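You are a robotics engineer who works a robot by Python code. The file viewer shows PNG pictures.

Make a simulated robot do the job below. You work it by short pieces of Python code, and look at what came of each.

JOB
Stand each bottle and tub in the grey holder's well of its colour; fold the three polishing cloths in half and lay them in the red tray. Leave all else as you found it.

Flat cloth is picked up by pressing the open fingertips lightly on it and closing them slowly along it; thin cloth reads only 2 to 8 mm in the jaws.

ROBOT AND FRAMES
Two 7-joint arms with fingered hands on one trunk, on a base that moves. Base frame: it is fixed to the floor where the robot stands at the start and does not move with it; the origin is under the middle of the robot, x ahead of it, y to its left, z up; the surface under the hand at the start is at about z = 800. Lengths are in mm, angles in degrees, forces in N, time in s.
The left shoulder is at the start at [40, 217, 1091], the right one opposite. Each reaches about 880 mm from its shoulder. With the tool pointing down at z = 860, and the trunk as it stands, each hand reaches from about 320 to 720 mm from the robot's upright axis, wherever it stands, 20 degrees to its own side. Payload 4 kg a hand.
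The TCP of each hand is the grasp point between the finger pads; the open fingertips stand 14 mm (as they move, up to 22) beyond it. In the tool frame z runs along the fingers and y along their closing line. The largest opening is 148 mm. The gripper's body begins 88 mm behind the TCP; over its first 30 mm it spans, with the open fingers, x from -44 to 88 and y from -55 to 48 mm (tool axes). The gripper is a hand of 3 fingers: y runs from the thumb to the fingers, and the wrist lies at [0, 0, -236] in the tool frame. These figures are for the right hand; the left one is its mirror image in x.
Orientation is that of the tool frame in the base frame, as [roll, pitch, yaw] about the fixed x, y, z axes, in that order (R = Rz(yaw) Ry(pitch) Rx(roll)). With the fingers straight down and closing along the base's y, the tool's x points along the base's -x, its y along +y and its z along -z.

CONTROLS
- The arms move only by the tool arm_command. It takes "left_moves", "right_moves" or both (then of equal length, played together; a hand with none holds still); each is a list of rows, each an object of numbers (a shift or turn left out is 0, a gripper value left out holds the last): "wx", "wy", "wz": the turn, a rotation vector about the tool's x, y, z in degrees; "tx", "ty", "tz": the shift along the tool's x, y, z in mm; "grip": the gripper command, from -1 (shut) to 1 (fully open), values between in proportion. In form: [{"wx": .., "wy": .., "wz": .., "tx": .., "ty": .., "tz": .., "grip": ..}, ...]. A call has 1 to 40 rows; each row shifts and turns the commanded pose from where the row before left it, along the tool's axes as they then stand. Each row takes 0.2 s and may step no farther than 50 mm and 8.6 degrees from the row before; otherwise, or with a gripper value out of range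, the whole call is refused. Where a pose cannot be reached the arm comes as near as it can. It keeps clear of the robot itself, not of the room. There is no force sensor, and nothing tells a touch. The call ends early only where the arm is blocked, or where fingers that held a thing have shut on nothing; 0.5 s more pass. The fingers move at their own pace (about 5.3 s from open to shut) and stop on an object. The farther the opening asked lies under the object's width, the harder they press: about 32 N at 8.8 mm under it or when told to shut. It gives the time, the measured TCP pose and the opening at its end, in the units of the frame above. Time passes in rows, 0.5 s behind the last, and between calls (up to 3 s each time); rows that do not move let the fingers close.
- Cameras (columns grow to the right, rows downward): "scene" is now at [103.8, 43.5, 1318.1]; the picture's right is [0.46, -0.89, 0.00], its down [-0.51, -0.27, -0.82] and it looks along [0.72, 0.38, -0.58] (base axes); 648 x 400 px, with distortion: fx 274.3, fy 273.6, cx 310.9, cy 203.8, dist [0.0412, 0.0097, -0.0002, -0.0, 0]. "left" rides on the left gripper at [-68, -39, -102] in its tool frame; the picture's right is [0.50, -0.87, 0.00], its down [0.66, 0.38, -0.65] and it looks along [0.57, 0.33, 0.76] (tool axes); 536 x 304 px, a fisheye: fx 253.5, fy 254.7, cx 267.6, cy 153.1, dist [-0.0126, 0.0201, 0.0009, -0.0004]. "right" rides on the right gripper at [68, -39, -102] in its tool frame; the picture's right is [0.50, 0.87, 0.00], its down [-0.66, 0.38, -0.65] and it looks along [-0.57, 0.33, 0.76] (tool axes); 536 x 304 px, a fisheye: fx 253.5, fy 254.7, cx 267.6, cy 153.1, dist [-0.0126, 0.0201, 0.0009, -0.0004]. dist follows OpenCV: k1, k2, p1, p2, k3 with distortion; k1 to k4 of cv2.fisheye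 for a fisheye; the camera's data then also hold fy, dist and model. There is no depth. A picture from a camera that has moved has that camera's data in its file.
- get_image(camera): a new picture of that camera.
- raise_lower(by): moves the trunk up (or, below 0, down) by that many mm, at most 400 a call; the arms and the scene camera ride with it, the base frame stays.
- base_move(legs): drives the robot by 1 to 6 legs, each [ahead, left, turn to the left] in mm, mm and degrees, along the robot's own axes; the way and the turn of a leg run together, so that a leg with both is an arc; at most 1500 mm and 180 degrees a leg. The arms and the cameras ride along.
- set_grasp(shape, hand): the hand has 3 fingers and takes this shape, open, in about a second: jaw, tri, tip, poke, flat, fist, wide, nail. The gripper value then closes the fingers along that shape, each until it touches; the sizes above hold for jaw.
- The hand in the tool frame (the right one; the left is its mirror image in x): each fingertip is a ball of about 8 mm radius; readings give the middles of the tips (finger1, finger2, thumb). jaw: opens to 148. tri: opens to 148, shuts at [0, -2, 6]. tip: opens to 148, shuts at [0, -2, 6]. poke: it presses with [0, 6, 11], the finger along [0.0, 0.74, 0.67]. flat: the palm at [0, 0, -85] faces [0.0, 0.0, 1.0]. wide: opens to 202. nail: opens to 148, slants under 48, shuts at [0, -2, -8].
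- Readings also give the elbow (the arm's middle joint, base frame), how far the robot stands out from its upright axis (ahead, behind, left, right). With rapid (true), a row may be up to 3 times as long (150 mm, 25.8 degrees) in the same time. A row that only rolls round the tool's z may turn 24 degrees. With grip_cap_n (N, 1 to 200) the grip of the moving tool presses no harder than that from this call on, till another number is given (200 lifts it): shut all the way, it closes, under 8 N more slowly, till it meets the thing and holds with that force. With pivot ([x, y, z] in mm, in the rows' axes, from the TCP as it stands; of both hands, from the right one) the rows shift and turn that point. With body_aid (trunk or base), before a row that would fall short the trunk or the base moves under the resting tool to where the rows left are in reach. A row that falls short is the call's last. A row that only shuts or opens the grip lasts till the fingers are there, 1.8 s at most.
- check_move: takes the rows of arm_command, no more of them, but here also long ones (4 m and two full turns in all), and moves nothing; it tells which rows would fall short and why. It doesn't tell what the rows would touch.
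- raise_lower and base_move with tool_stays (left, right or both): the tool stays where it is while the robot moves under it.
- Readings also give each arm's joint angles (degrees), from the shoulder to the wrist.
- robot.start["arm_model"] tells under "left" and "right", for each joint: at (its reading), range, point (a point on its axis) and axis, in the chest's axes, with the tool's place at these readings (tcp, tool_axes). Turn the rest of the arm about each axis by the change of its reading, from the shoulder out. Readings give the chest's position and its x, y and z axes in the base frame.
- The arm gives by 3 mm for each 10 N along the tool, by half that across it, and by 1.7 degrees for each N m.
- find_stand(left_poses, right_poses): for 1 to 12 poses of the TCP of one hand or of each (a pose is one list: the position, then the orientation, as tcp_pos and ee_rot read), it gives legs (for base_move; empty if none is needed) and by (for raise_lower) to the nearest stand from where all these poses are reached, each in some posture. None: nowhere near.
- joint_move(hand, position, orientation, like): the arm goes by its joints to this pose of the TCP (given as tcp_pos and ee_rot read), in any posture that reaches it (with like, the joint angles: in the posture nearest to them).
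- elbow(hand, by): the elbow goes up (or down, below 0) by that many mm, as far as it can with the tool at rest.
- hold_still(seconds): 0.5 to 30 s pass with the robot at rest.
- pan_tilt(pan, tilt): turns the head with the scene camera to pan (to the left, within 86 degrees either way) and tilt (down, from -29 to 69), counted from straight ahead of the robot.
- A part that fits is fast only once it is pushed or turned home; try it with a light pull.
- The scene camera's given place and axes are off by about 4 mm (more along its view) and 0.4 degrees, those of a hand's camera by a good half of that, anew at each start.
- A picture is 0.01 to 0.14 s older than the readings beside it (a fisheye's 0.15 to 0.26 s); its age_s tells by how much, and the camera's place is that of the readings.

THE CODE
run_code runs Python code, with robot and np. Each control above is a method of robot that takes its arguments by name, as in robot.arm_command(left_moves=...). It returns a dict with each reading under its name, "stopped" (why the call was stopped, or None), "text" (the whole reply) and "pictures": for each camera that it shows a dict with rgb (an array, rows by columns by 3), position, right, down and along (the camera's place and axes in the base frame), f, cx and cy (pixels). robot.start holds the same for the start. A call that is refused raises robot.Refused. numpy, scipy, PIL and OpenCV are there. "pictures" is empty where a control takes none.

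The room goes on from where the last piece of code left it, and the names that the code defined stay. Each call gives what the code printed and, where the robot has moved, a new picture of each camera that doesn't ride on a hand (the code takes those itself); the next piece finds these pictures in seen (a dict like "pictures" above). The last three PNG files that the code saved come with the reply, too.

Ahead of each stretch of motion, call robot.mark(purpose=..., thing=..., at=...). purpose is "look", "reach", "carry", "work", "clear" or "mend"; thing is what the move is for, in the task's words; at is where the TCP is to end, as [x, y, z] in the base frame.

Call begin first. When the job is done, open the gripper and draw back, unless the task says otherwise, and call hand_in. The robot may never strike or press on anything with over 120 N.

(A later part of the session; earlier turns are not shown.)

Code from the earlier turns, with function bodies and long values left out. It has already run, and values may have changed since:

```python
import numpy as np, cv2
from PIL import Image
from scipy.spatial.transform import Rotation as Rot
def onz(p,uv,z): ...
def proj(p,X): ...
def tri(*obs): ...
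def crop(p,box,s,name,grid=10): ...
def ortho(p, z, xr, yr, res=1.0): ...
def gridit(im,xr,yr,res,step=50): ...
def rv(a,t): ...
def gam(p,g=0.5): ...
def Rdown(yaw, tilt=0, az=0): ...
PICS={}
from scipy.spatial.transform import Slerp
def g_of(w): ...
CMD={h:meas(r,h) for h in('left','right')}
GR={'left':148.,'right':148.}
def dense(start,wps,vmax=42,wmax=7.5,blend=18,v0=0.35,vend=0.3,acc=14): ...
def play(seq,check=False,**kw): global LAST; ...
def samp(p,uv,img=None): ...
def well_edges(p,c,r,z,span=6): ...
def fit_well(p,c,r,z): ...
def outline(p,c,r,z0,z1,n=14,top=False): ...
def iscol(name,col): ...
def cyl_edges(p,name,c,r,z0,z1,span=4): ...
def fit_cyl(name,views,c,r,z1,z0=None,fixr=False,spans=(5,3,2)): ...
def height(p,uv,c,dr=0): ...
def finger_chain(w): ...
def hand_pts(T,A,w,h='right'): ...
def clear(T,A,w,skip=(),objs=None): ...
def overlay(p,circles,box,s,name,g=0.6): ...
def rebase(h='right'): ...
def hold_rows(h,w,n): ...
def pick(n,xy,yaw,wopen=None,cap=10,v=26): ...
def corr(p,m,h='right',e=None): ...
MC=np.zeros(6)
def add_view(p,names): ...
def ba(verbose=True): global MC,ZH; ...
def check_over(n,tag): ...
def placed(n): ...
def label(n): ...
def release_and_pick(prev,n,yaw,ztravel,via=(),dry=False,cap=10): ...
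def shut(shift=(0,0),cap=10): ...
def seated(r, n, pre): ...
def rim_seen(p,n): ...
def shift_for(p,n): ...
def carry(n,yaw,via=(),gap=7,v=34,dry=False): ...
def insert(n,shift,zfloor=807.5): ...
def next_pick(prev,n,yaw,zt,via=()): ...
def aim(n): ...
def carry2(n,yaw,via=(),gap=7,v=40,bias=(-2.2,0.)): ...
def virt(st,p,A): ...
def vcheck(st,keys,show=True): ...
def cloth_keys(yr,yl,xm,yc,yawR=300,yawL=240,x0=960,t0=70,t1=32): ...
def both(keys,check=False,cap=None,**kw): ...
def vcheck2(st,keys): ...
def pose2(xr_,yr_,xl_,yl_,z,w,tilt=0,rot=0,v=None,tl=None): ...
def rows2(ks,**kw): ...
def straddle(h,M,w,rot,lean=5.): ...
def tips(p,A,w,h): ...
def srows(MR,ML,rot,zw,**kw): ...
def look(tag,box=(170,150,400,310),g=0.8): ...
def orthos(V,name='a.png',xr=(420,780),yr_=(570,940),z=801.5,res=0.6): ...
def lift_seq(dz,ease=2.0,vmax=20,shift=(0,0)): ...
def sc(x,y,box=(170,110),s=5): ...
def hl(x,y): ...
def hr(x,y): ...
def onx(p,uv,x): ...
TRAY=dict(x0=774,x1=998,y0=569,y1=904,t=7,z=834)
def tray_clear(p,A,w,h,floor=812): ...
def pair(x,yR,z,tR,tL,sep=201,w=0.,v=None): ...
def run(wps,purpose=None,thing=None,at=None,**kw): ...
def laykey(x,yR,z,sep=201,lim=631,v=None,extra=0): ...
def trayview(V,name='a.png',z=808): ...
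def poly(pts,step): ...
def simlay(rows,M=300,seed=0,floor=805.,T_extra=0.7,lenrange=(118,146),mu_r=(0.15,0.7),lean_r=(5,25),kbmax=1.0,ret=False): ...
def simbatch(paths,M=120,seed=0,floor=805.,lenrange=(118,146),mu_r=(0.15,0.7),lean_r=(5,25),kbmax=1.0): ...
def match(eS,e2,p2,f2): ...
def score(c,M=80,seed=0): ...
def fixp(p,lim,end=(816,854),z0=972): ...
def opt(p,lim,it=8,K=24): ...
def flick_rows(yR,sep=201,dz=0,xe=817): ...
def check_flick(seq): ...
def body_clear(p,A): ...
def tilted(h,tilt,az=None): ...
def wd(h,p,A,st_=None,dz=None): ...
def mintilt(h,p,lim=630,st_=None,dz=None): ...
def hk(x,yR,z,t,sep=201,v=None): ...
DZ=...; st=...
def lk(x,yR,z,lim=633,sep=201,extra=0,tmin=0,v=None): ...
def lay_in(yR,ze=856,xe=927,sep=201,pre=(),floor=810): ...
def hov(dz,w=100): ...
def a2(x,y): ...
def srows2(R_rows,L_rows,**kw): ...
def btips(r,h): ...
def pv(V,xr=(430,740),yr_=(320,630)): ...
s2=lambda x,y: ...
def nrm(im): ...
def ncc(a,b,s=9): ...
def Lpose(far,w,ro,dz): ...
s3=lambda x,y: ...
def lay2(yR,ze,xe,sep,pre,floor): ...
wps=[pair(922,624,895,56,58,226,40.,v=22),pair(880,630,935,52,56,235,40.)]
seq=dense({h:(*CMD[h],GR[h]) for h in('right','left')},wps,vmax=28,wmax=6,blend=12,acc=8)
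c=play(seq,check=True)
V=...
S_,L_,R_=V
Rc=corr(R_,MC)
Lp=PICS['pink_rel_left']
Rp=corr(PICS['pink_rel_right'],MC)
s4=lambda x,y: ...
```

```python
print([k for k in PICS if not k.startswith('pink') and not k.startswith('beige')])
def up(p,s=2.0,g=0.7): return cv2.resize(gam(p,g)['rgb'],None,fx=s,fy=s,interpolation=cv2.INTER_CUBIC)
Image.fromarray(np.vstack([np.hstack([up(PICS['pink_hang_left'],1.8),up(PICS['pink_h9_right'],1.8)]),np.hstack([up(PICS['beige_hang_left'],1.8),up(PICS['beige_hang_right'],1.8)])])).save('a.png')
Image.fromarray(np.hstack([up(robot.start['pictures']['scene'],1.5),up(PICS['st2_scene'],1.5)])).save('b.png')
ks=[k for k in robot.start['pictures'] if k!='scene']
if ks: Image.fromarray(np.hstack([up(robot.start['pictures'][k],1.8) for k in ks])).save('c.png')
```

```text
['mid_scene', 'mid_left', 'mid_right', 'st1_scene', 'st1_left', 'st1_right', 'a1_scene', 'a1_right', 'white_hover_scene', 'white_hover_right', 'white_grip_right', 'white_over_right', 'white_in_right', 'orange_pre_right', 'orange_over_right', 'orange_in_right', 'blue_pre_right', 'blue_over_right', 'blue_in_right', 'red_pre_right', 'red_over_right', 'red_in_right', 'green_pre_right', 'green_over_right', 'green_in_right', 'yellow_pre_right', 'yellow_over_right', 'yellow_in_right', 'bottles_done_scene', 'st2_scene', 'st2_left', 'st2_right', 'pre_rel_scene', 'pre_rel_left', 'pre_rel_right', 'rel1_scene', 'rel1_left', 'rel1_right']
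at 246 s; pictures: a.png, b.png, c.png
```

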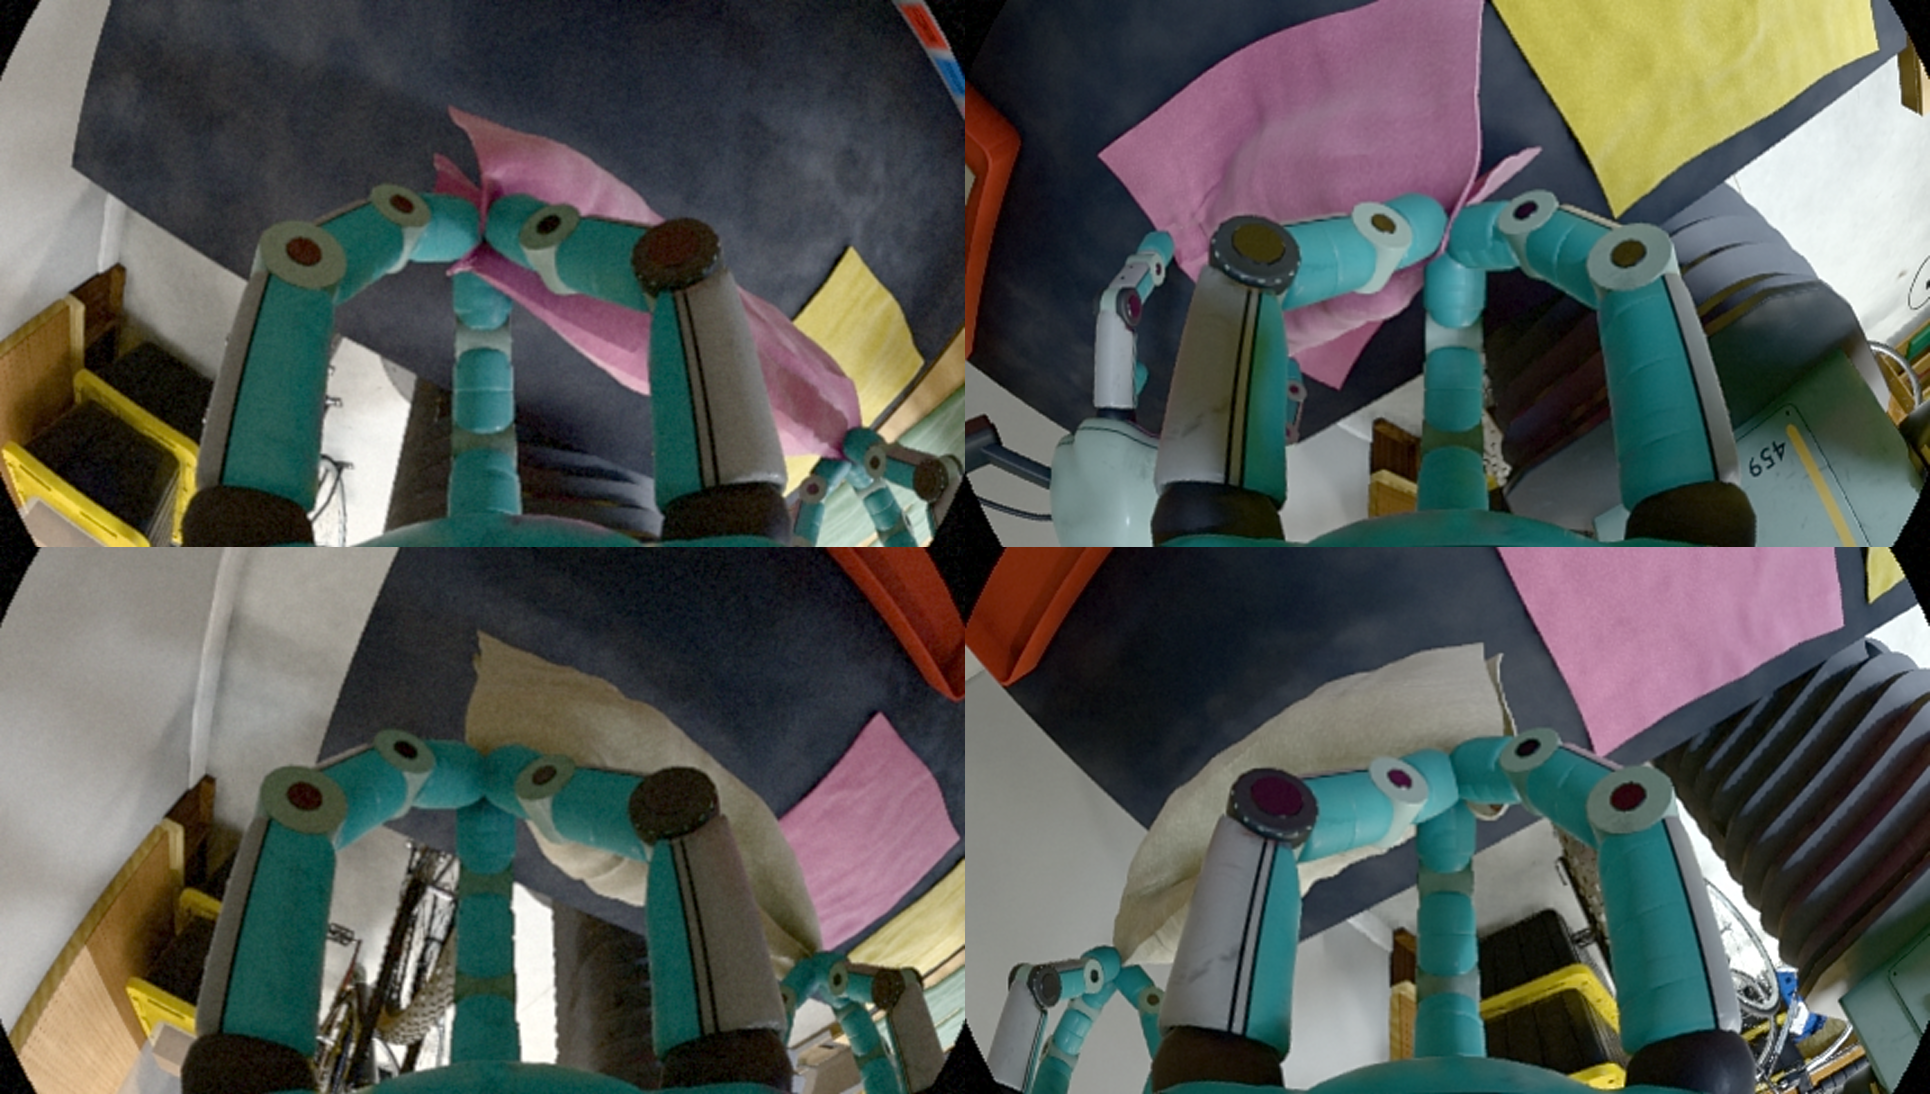

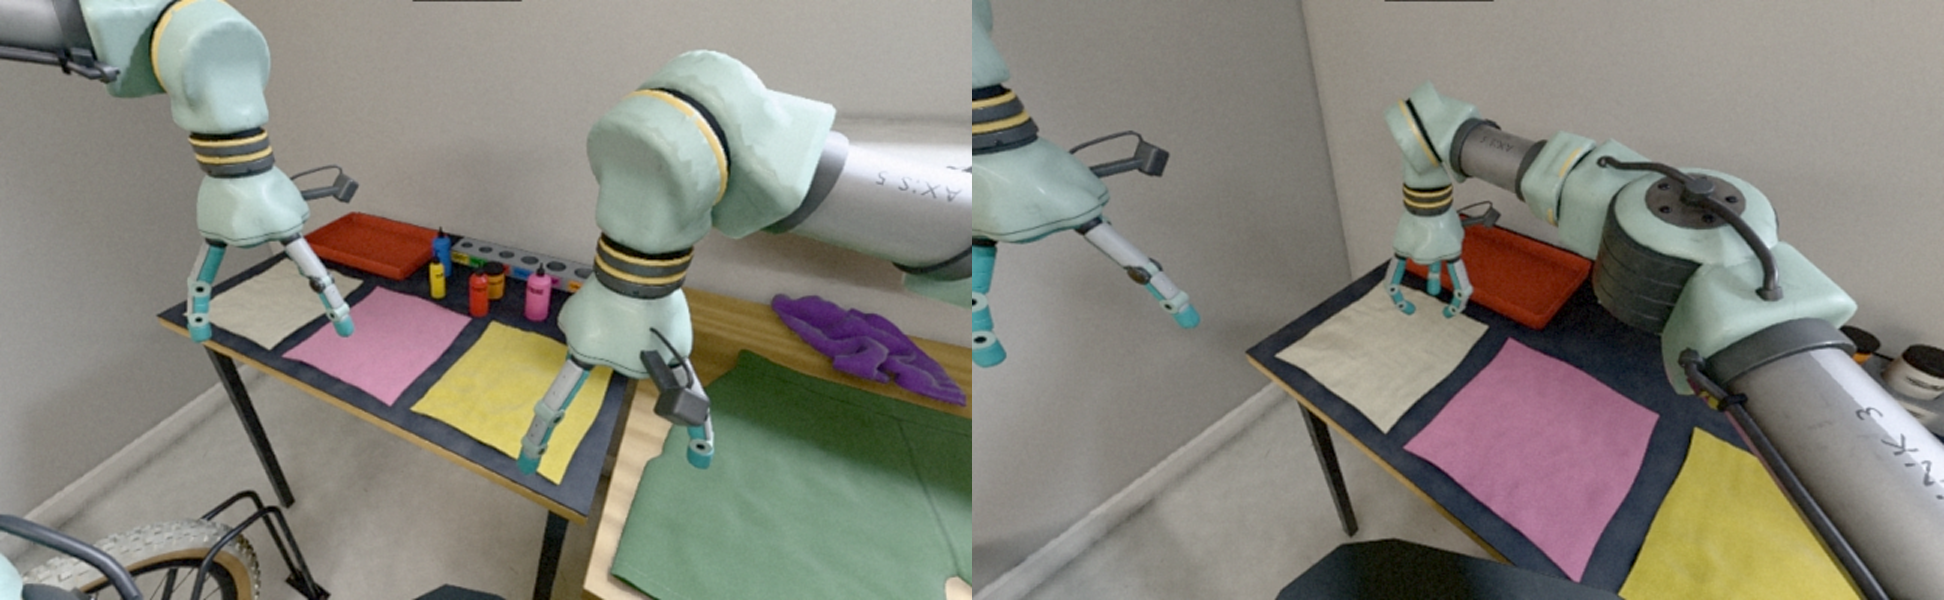

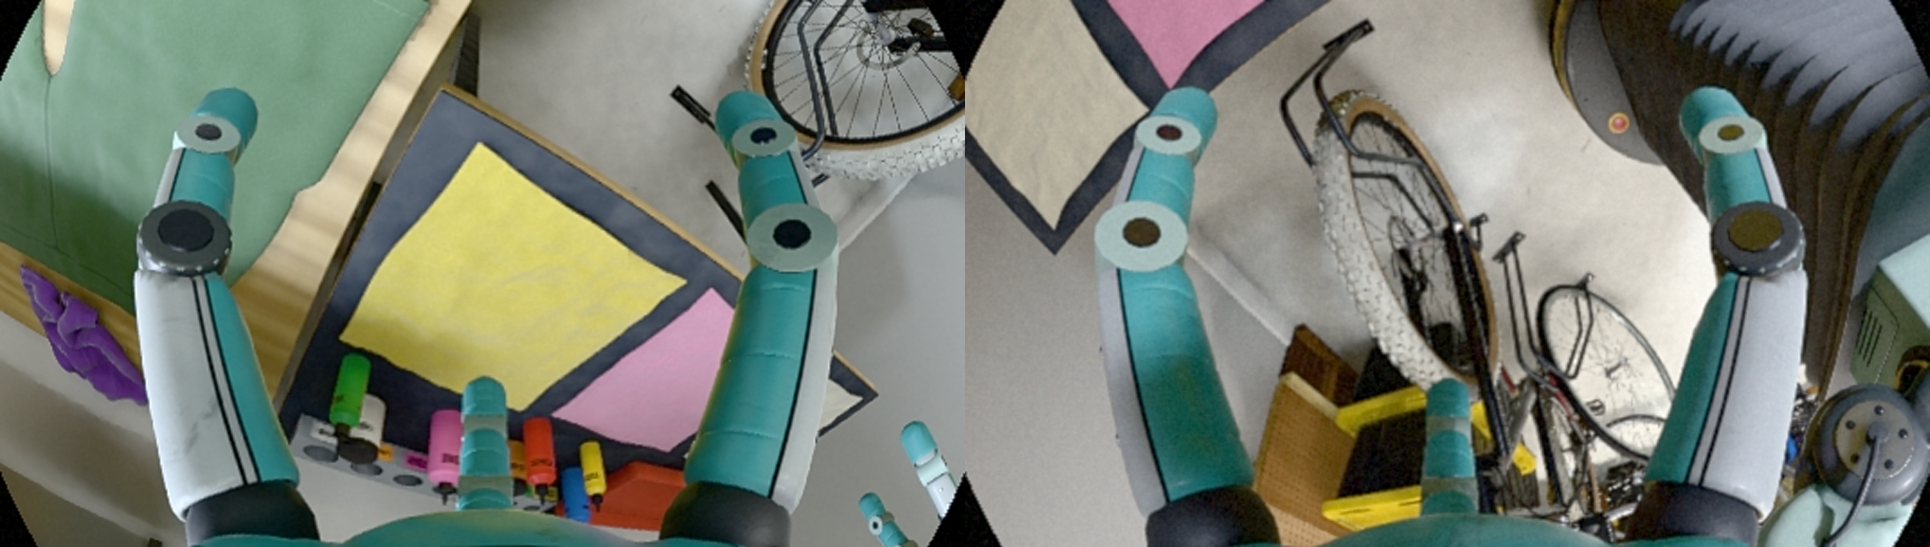

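```python
B0=np.array([163.7,329.9,0.]);Rz30=Rot.from_euler('z',30,degrees=True).as_matrix()
pY,AY,_=straddle('right',np.array([577.,88,905]),110,-4)
pR=B0+Rz30@(pY-B0);AR=Rz30@AY
def ftool(t,az=24.,yaw=216.):
    ax=np.array([np.sin(np.radians(az)),-np.cos(np.radians(az)),0]);return rv(ax,np.radians(t))@Rdown(yaw,0,0)
for yaw in (200,210,220,230,240):
    A=ftool(55,24,yaw);T=tips(np.zeros(3),A,148,'left');print(yaw,T.tolist())
print(pR)
```

```text
200 [[28.5, 52.0, 56.9], [-49.8, 28.0, -59.1], [34.8, -74.1, -8.1]]
210 [[19.6, 61.5, 50.9], [-48.3, 15.0, -64.8], [42.2, -70.5, 3.6]]
220 [[10.3, 69.2, 43.2], [-45.3, 1.6, -68.6], [48.4, -64.7, 15.1]]
230 [[0.9, 74.8, 34.1], [-40.7, -11.9, -70.4], [53.3, -56.9, 26.0]]
240 [[-8.5, 78.2, 23.9], [-34.8, -24.9, -70.2], [56.7, -47.4, 36.0]]
[656.10520489 299.3241885  913.72257409]
at 246 s; pictures: none, as the robot has not moved
```

```python
AL=ftool(56,24,222)
pLw=np.array([885.,862,945])
wps=[{'right':(np.array([790.,500,945]),Slerp([0,1],Rot.from_matrix([CMD['right'][1],AR]))(0.4).as_matrix(),65.),'left':(CMD['left'][0]*0.6+pLw*0.4,Slerp([0,1],Rot.from_matrix([CMD['left'][1],AL]))(0.4).as_matrix(),85.)},
     {'right':(pR,AR,110.),'left':(pLw,AL,148.)}]
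seq=dense({h:(*CMD[h],GR[h]) for h in('right','left')},wps,vmax=34,wmax=6,blend=15,acc=8)
print([min(tray_clear(p,A,w,h,818) for p,A,w in seq[h]) for h in seq],min(clear(p,A,w) for p,A,w in seq['right']))
c=play(seq,check=True)
if 'every row is in reach' in c['text']:
    robot.mark(purpose='mend',thing='pink polishing cloth',at=[float(x) for x in pLw])
    r=play(seq)
    r=robot.base_move(legs=[[0,0,-30]],tool_stays='left');LAST=r;print(r['text'])
```

```text
[76.3, 43.9] (99, 'yellow')
17 rows; every row is in reach
left fingertips at the last pose, as now bent (base frame): [[892.0, 886.0, 958.0], [875.0, 863.0, 920.0], [906.0, 841.0, 949.0]]
right fingertips at the last pose, as now bent (base frame): [[669.0, 273.0, 910.0], [629.0, 300.0, 907.0], [672.0, 322.0, 907.0]]
t 250.2 17 rows right at [656.1 298.9 914.4] off [-0.  -0.4  0.7] ang [-0.1  0.1 -0.1] w 109.2 q [121, 32, -108, 105, -101, 105, -6] elb [578.0, 45.0, 1176.0] chest [169.5, 334.1, 1017.4]
t 250.2 17 rows left at [886.3 860.3 945.2] off [ 1.3 -1.7  0.2] ang [ 0.3 -0.2 -0.3] w 147.7 q [98, 30, -94, 53, -136, 56, -42] elb [423.0, 788.0, 1060.0] chest [169.5, 334.1, 1017.4]
clock: 255.0
left_tcp_pos: [881.2, 866.9, 944.8]
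left_ee_rot: [-155.5, 52.0, -125.7]
left_grip_width: 147.7
left_shape: jaw
left_fingertips: [[-71.3, 40.2, 6.9], [70.4, 40.7, 5.7], [-0.7, -81.7, 6.4]]
left_joint angles: [104.4, 80.4, -95.8, 86.5, -150.0, 70.4, -37.9]
left_elbow: [431.0, 854.0, 1038.0]
right_tcp_pos: [576.4, 61.8, 914.2]
right_ee_rot: [177.4, -4.3, -63.5]
right_grip_width: 109.2
right_shape: jaw
right_fingertips: [[53.9, 30.7, 6.4], [-54.1, 30.1, 6.3], [0.4, -62.6, 5.4]]
right_joint angles: [120.5, 32.0, -108.5, 104.8, -101.4, 104.9, -6.5]
right_elbow: [384.0, -122.0, 1175.0]
trunk travel left (down, up): [-188.0, 318.0]
robot x, y, heading: [164.0, 330.2, -14.3]
stands out: [640.0, 280.0, 780.0, 460.0]
chest position: [168.8, 333.0, 1017.4]
chest axes: [[0.9687, -0.2481, -0.0039], [0.2481, 0.9687, -0.0016], [0.0042, 0.0006, 1.0]]
head pan, tilt: [12.1, 40.0]
at 255 s; pictures: scene
```

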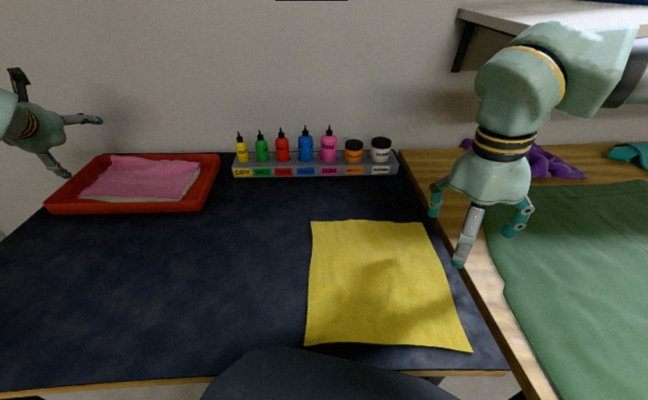

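```python
rebase('left');rebase('right');st=tuple(np.array(LAST['robot x, y, heading'],float))
V=look('fix0',box=(30,110,240,230),g=0.6)
S_,L_,R_=V
xr=(820,1020);yr_=(780,930)
Image.fromarray(np.hstack([gridit(ortho(gam(L_,0.55),z,xr,yr_,0.22),xr,yr_,0.22,10) for z in (805,834)])).save('c.png')
```

```text
at 255 s; pictures: b.png, a.png, c.png
```

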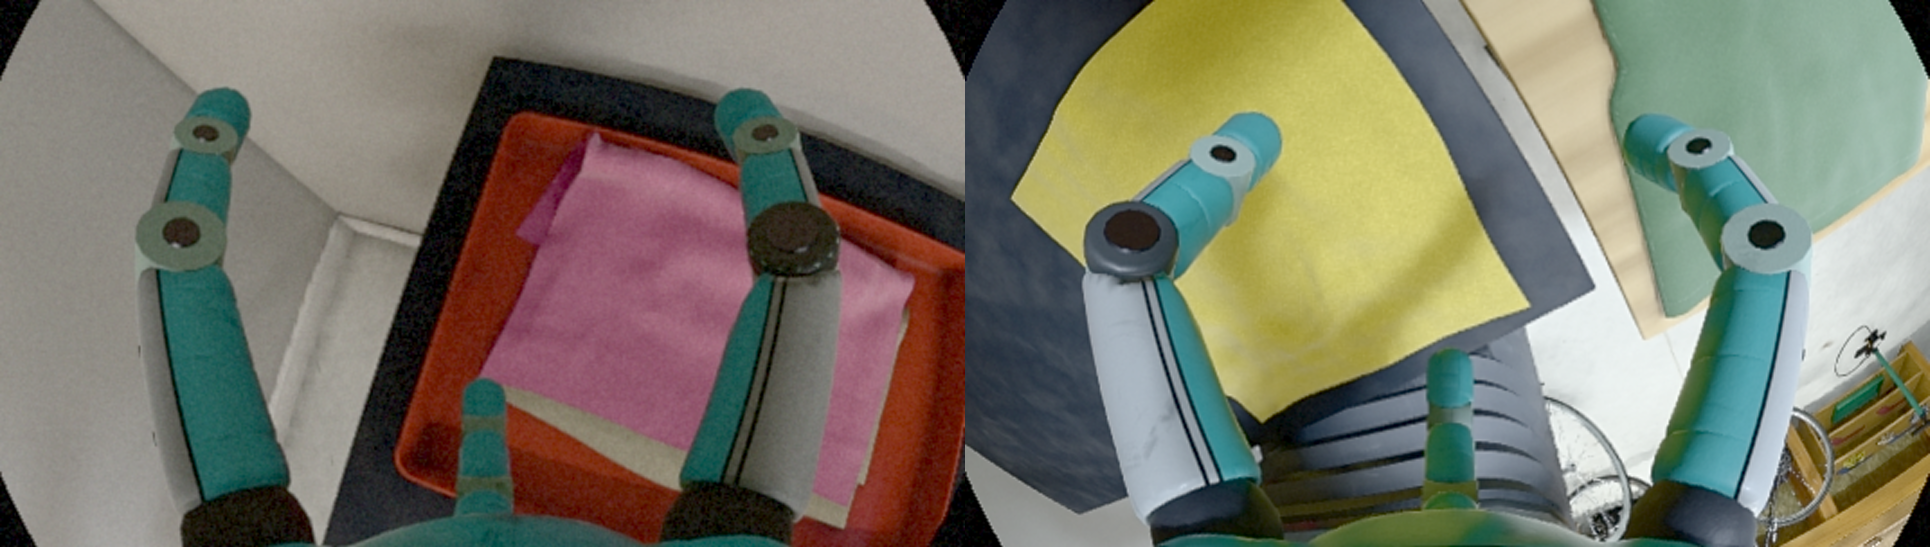

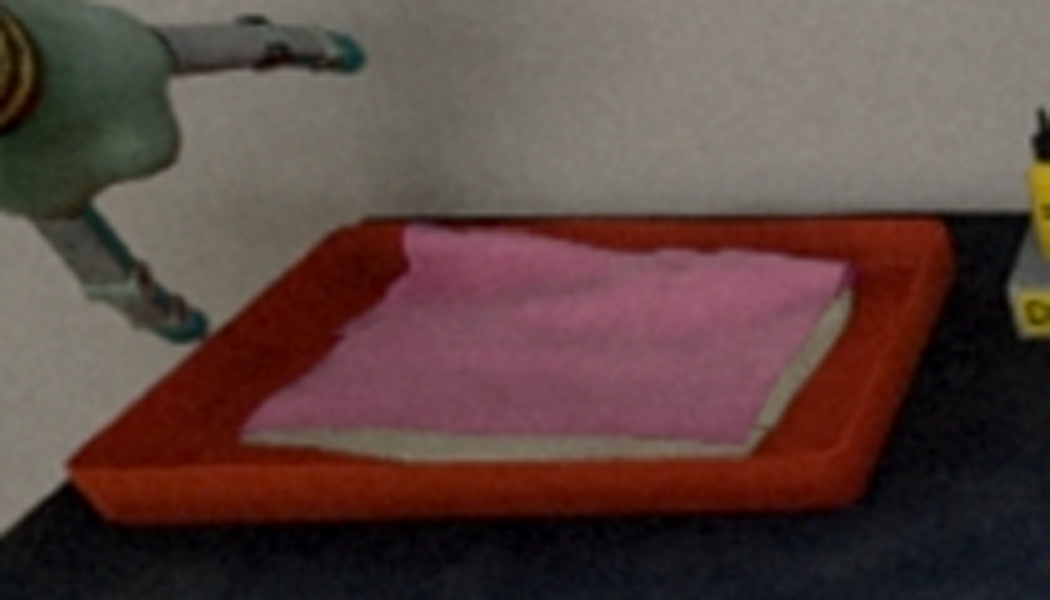

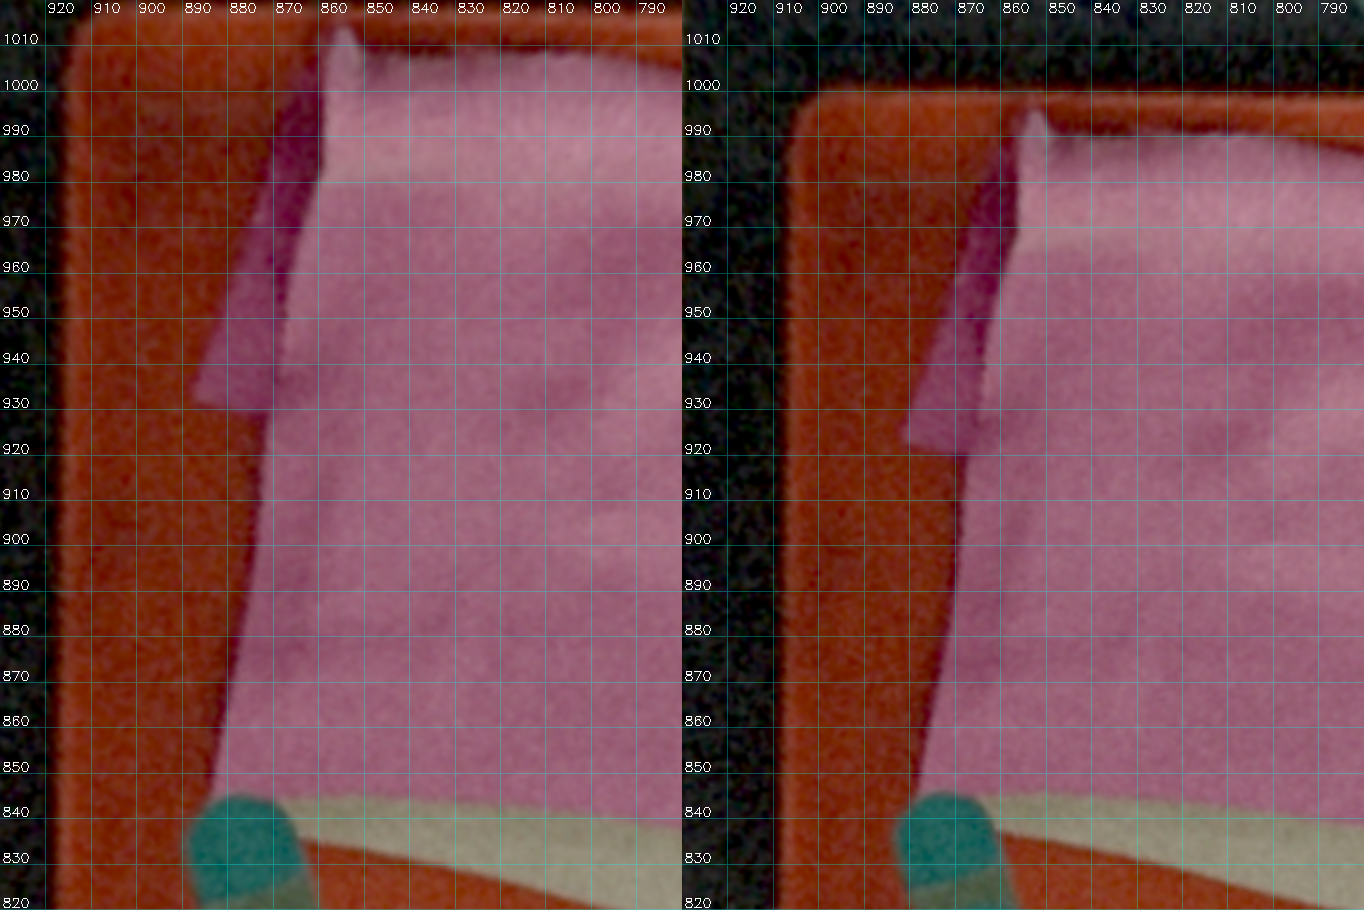

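```python
TIP=np.array([70.4,40.7,5.7])
def ftip(P,t=53,az=24,yaw=222):
    A=ftool(t,az,yaw);return (np.array(P,float)-A@TIP,A,148.)
wps=[{'left':ftip([925,878,850],54)},{'left':ftip([939,880,828]),'v':12},{'left':ftip([939,880,815]),'v':5}]
seq=dense({'left':(*CMD['left'],148.)},wps,vmax=25,wmax=6,blend=5,acc=6)
TRAY.update(y1=907,x1=1000,t=4)
print([tray_clear(p,A,w,'left',790) for p,A,w in seq['left']],[int(wd('left',p,A)) for p,A,w in seq['left']])
c=play(seq,check=True)
if 'every row is in reach' in c['text']:
    robot.mark(purpose='mend',thing='pink polishing cloth',at=[float(x) for x in seq['left'][-1][0]])
    r=play(seq);print(btips(r,'left'))
    V=look('fix1',box=(30,110,240,230),g=0.6)
    crop(gam(V[1],0.55),(200,130,340,280),7,'c.png',10)
```

```text
[42.8, 39.3, 34.3, 28.3, 23.3, 19.4, 15.2, 13.1, 12.7, 12.5, 12.5, 12.5] [524, 535, 551, 571, 588, 602, 610, 616, 620, 621, 621, 621]
12 rows; every row is in reach
left fingertips at the last pose, as now bent (base frame): [[996.0, 952.0, 923.0], [940.0, 879.0, 815.0], [1036.0, 818.0, 899.0]]
t 258.5 12 rows left at [985.7 881.4 882. ] off [ 0.2 -0.7  0.1] ang [-0.2 -0.1  0. ] w 147.7 q [92, 61, -92, 46, -131, 51, -49] elb [531.0, 776.0, 1025.0] chest [169.3, 332.8, 1017.4]
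[[996.6, 952.4, 921.8], [939.3, 879.0, 815.0], [1036.1, 819.1, 899.2]]
at 258 s; pictures: scene, b.png, a.png, c.png
```

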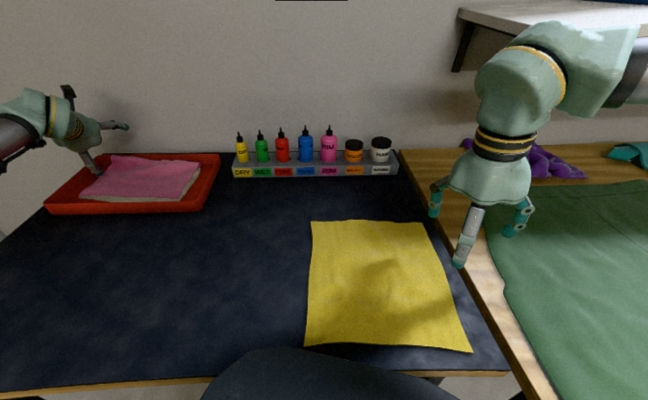

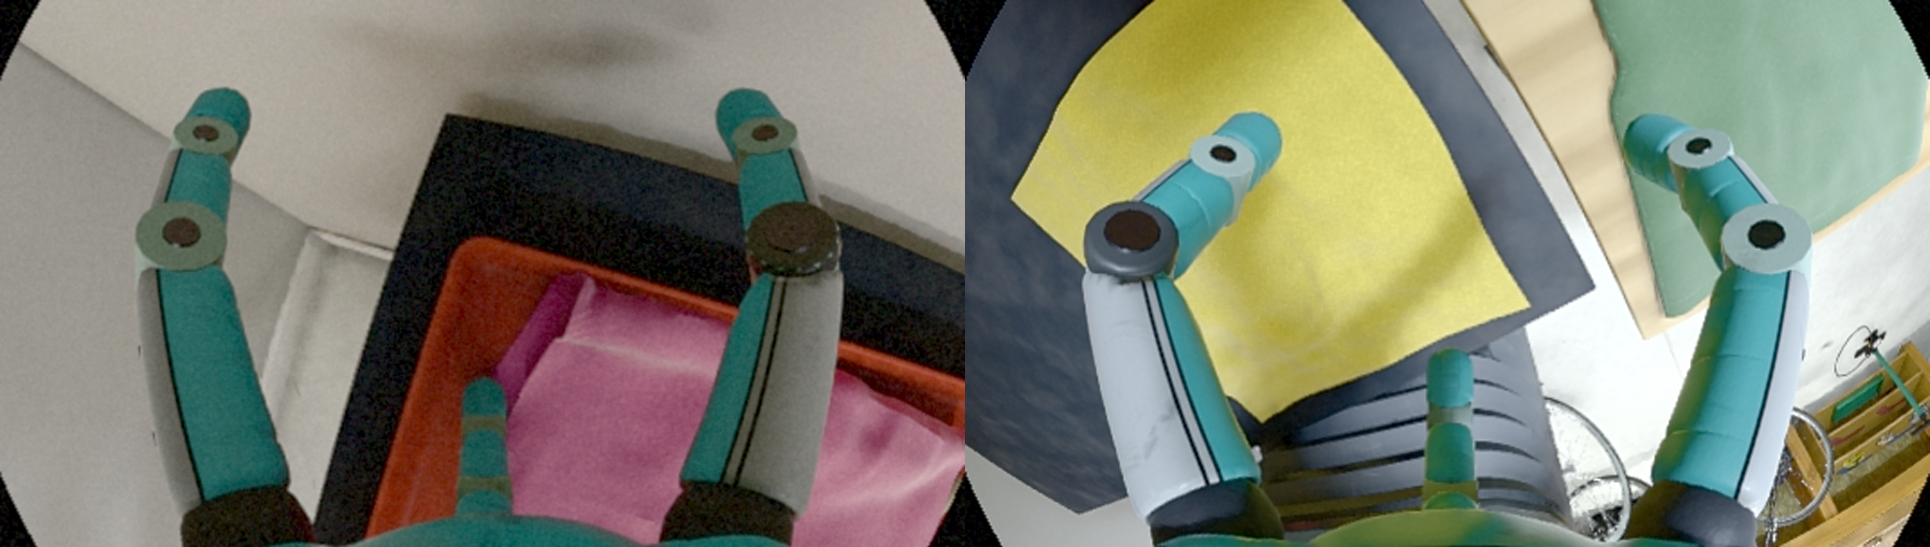

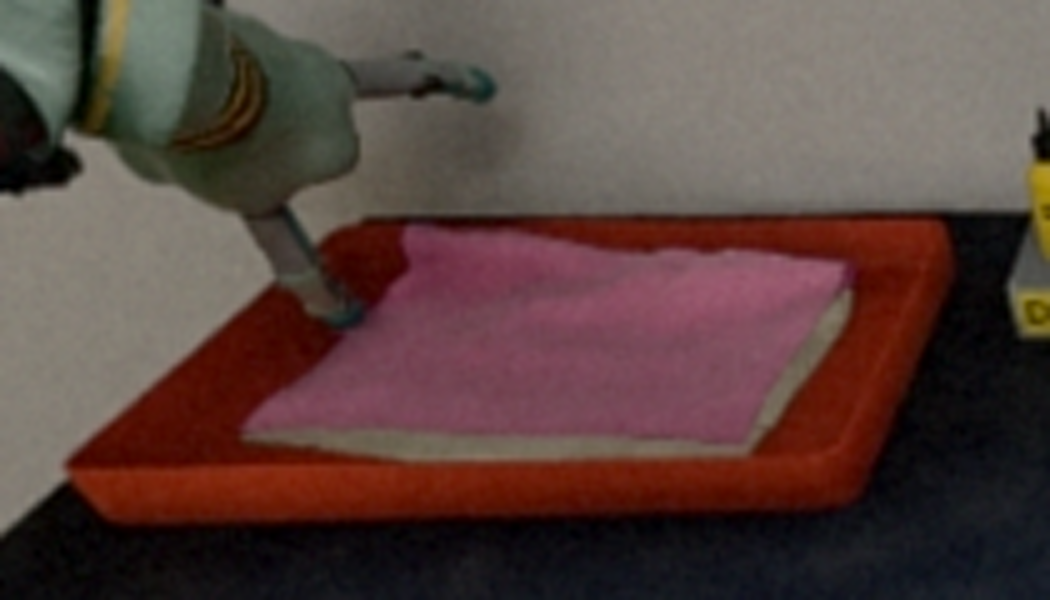

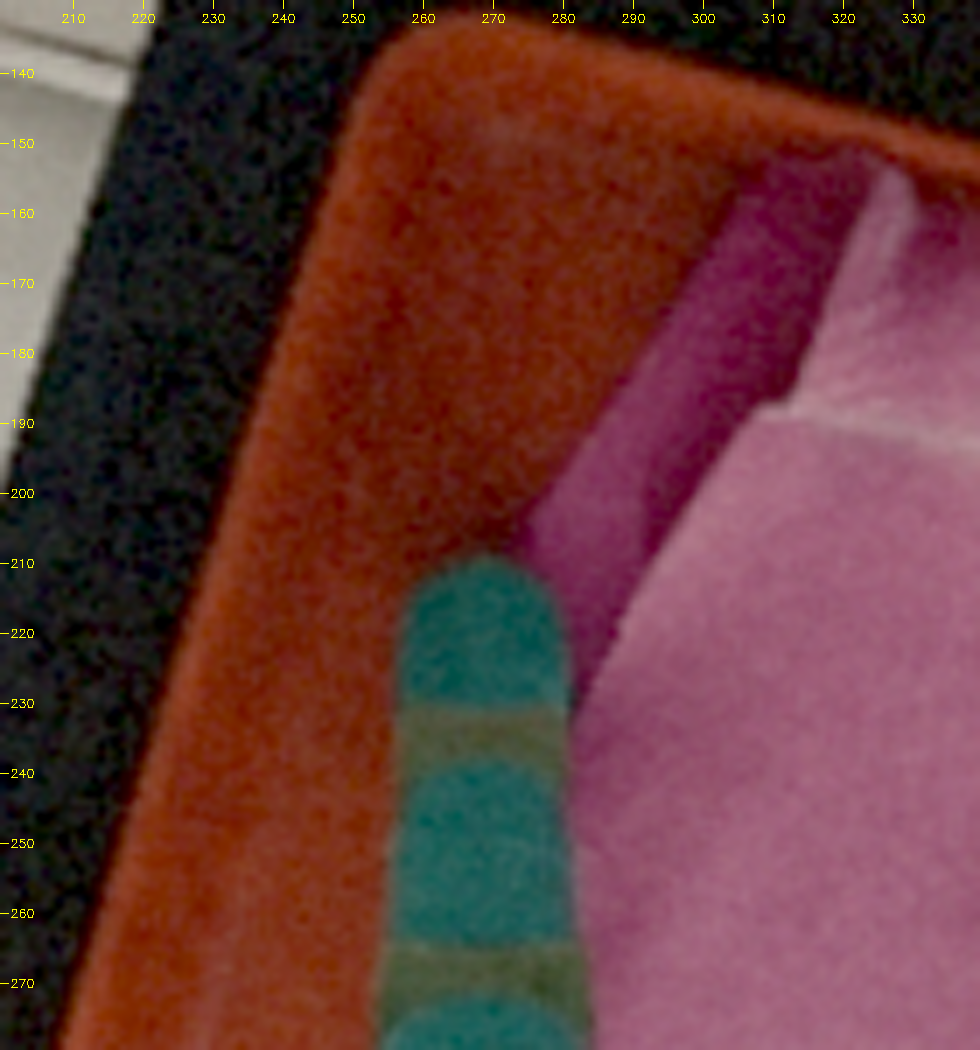

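```python
L_=V[1]
print(proj(L_,np.array([939.3,879,815])),proj(L_,np.array([939.3,879,805])))
xr=(900,1010);yr_=(830,920)
Image.fromarray(gridit(ortho(gam(L_,0.55),805,xr,yr_,0.12),xr,yr_,0.12,10)).save('a.png')
print(tri((L_,(308,188)),(PICS['fix0_left'],hl(580,172))), tri((L_,(327,154)),(PICS['fix0_left'],hl(597,132))))
```

```text
[267.57663413 221.21871047] [269.63579495 220.41330302]
(array([970.8, 856.7, 827.7]), [[-0.0, -0.0], [0.0, 0.0]]) (array([995.5, 851. , 835.4]), [[-1.4, -0.1], [0.9, 0.0]])
at 258 s; pictures: a.png
```

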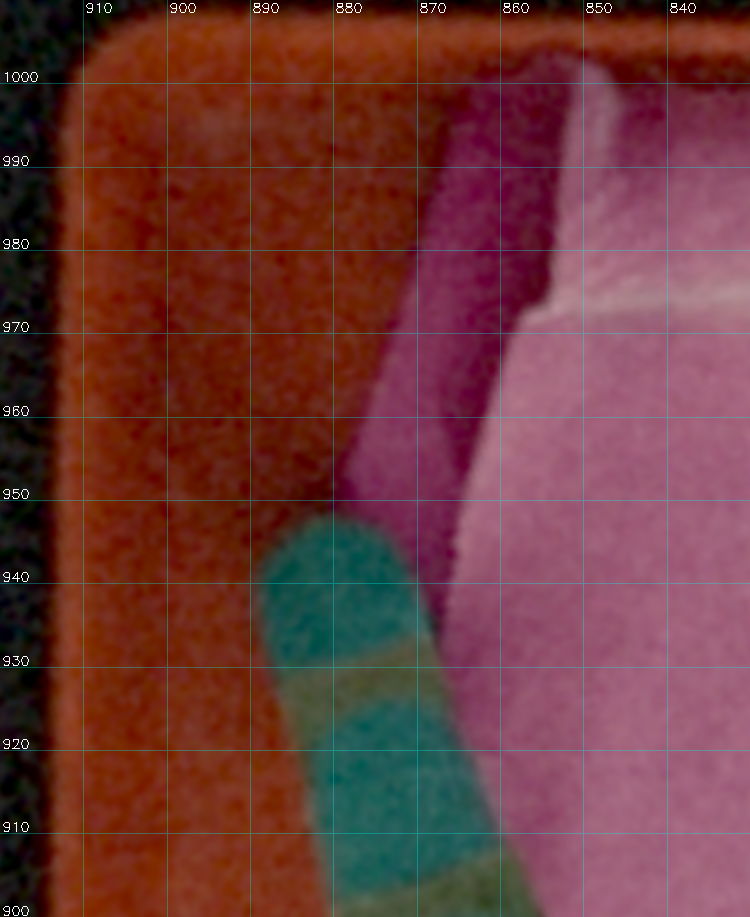

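```python
rows=[ftip(P) for P in ([939,878.5,813.3],[939,878,812],[938.5,878,811.3],[936,878.3,811.3],[932,878.8,811.3],[928,879.3,811.3],[924,880,811.3],[920,880.7,811.3],[917,881.2,811.3])]
robot.mark(purpose='mend',thing='pink polishing cloth',at=[float(x) for x in rows[-1][0]])
r=play({'left':rows});print(btips(r,'left'),r['left_fingertips'])
V=look('fix2',box=(30,110,240,230),g=0.6)
def lv(V,xr=(830,1010),yr_=(780,920)): Image.fromarray(gridit(ortho(gam(V[1],0.55),805,xr,yr_,0.16),xr,yr_,0.16,10)).save('c.png')
lv(V)
```

```text
t 260.8 9 rows left at [963.6 881.8 880.1] off [ 0.1 -1.5  1.9] ang [-0.2 -0.  -0. ] w 147.3 q [92, 66, -93, 56, -135, 53, -43] elb [508.0, 799.0, 1025.0] chest [168.8, 332.4, 1017.5]
[[974.6, 952.8, 920.0], [918.1, 878.8, 813.0], [1014.0, 819.5, 897.2]] [[-71.3, 40.2, 6.9], [70.5, 39.7, 6.2], [-0.7, -81.7, 6.4]]
at 261 s; pictures: scene, b.png, a.png, c.png
```

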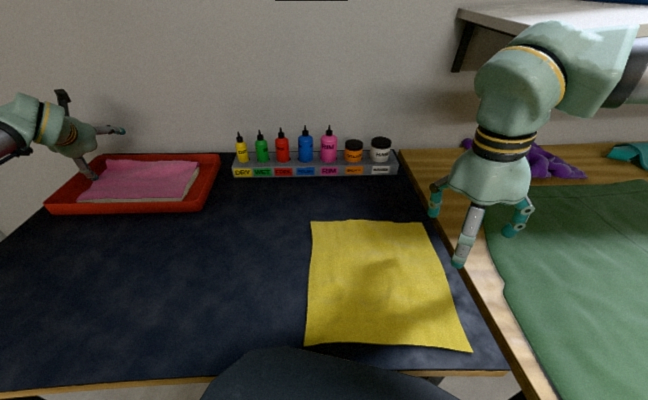

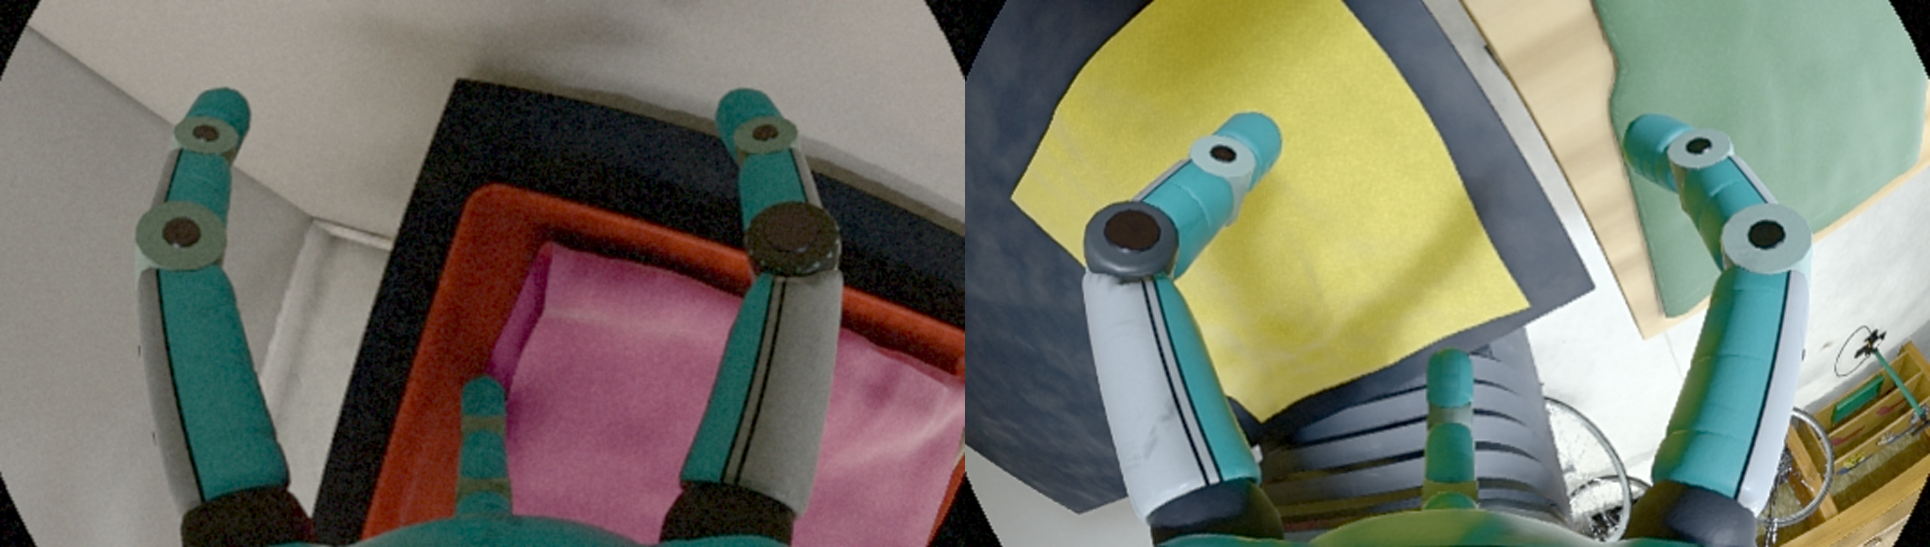

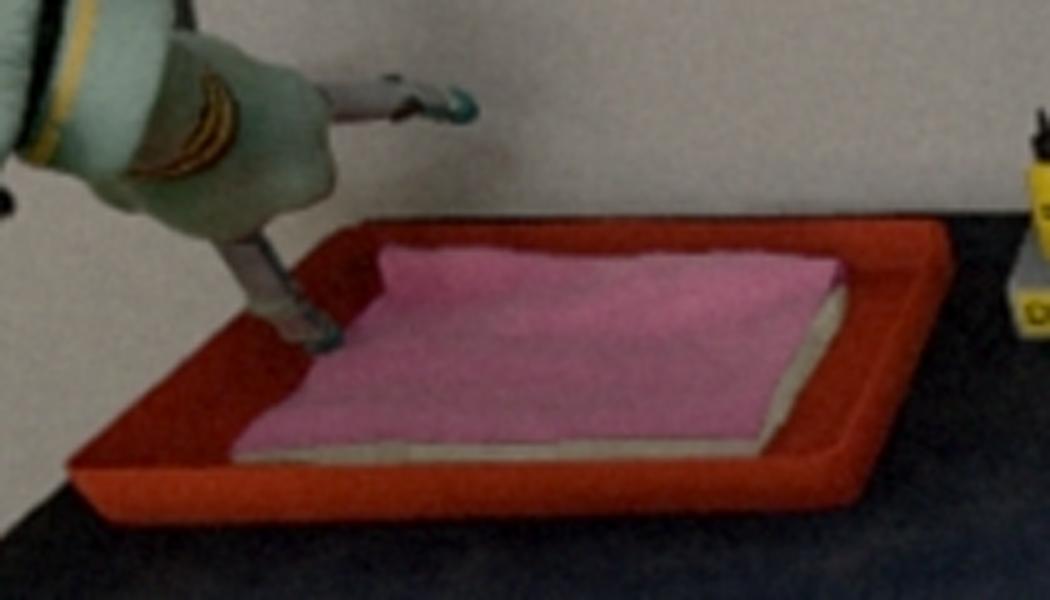

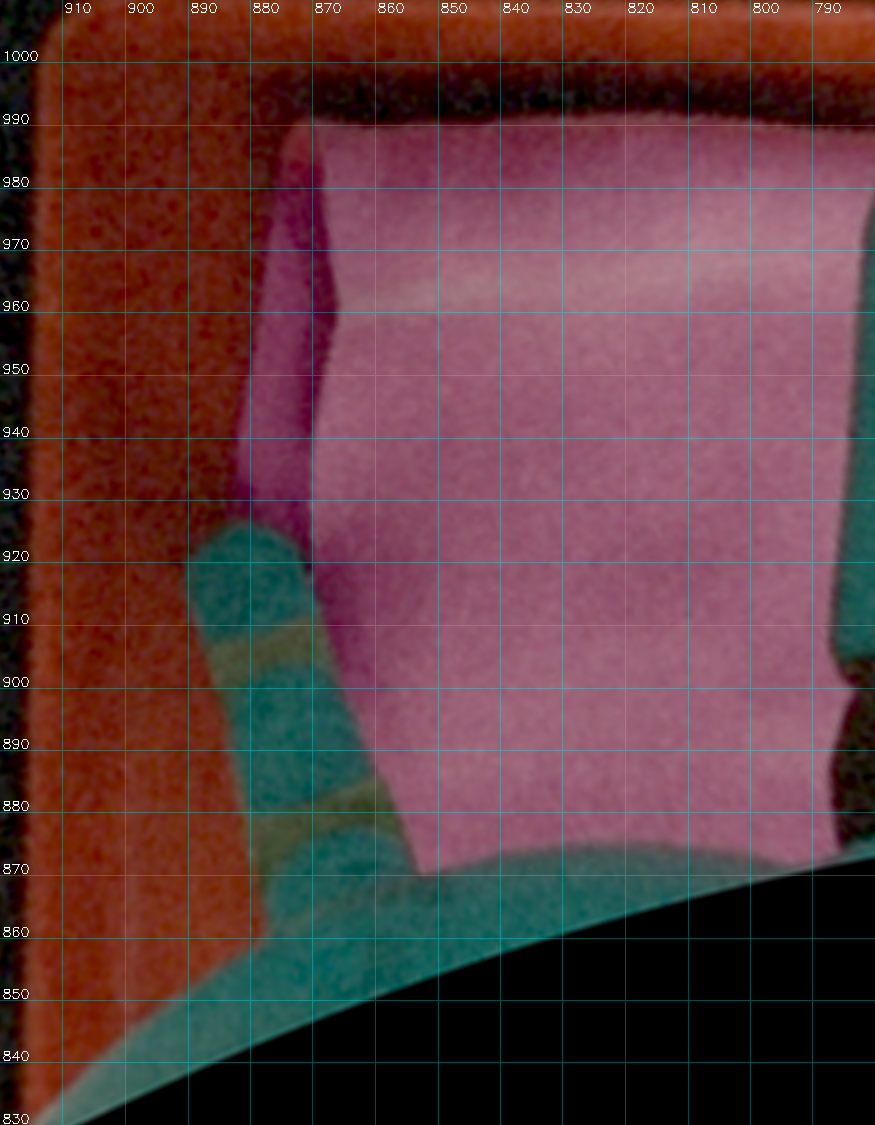

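```python
xr=(780,1010);yr_=(580,910)
Image.fromarray(np.hstack([gridit(ortho(gam(PICS[t+'_scene'],0.6),807,xr,yr_,0.36),xr,yr_,0.36,25) for t in('fix1','fix2')])).save('a.png')
xr=(840,1010);yr_=(590,910)
Image.fromarray(np.vstack([gridit(ortho(gam(PICS[t+'_left'],0.55),810,xr,yr_,0.25),xr,yr_,0.25,25) for t in('fix1','fix2')])).save('b.png')
```

```text
at 261 s; pictures: a.png, b.png
```

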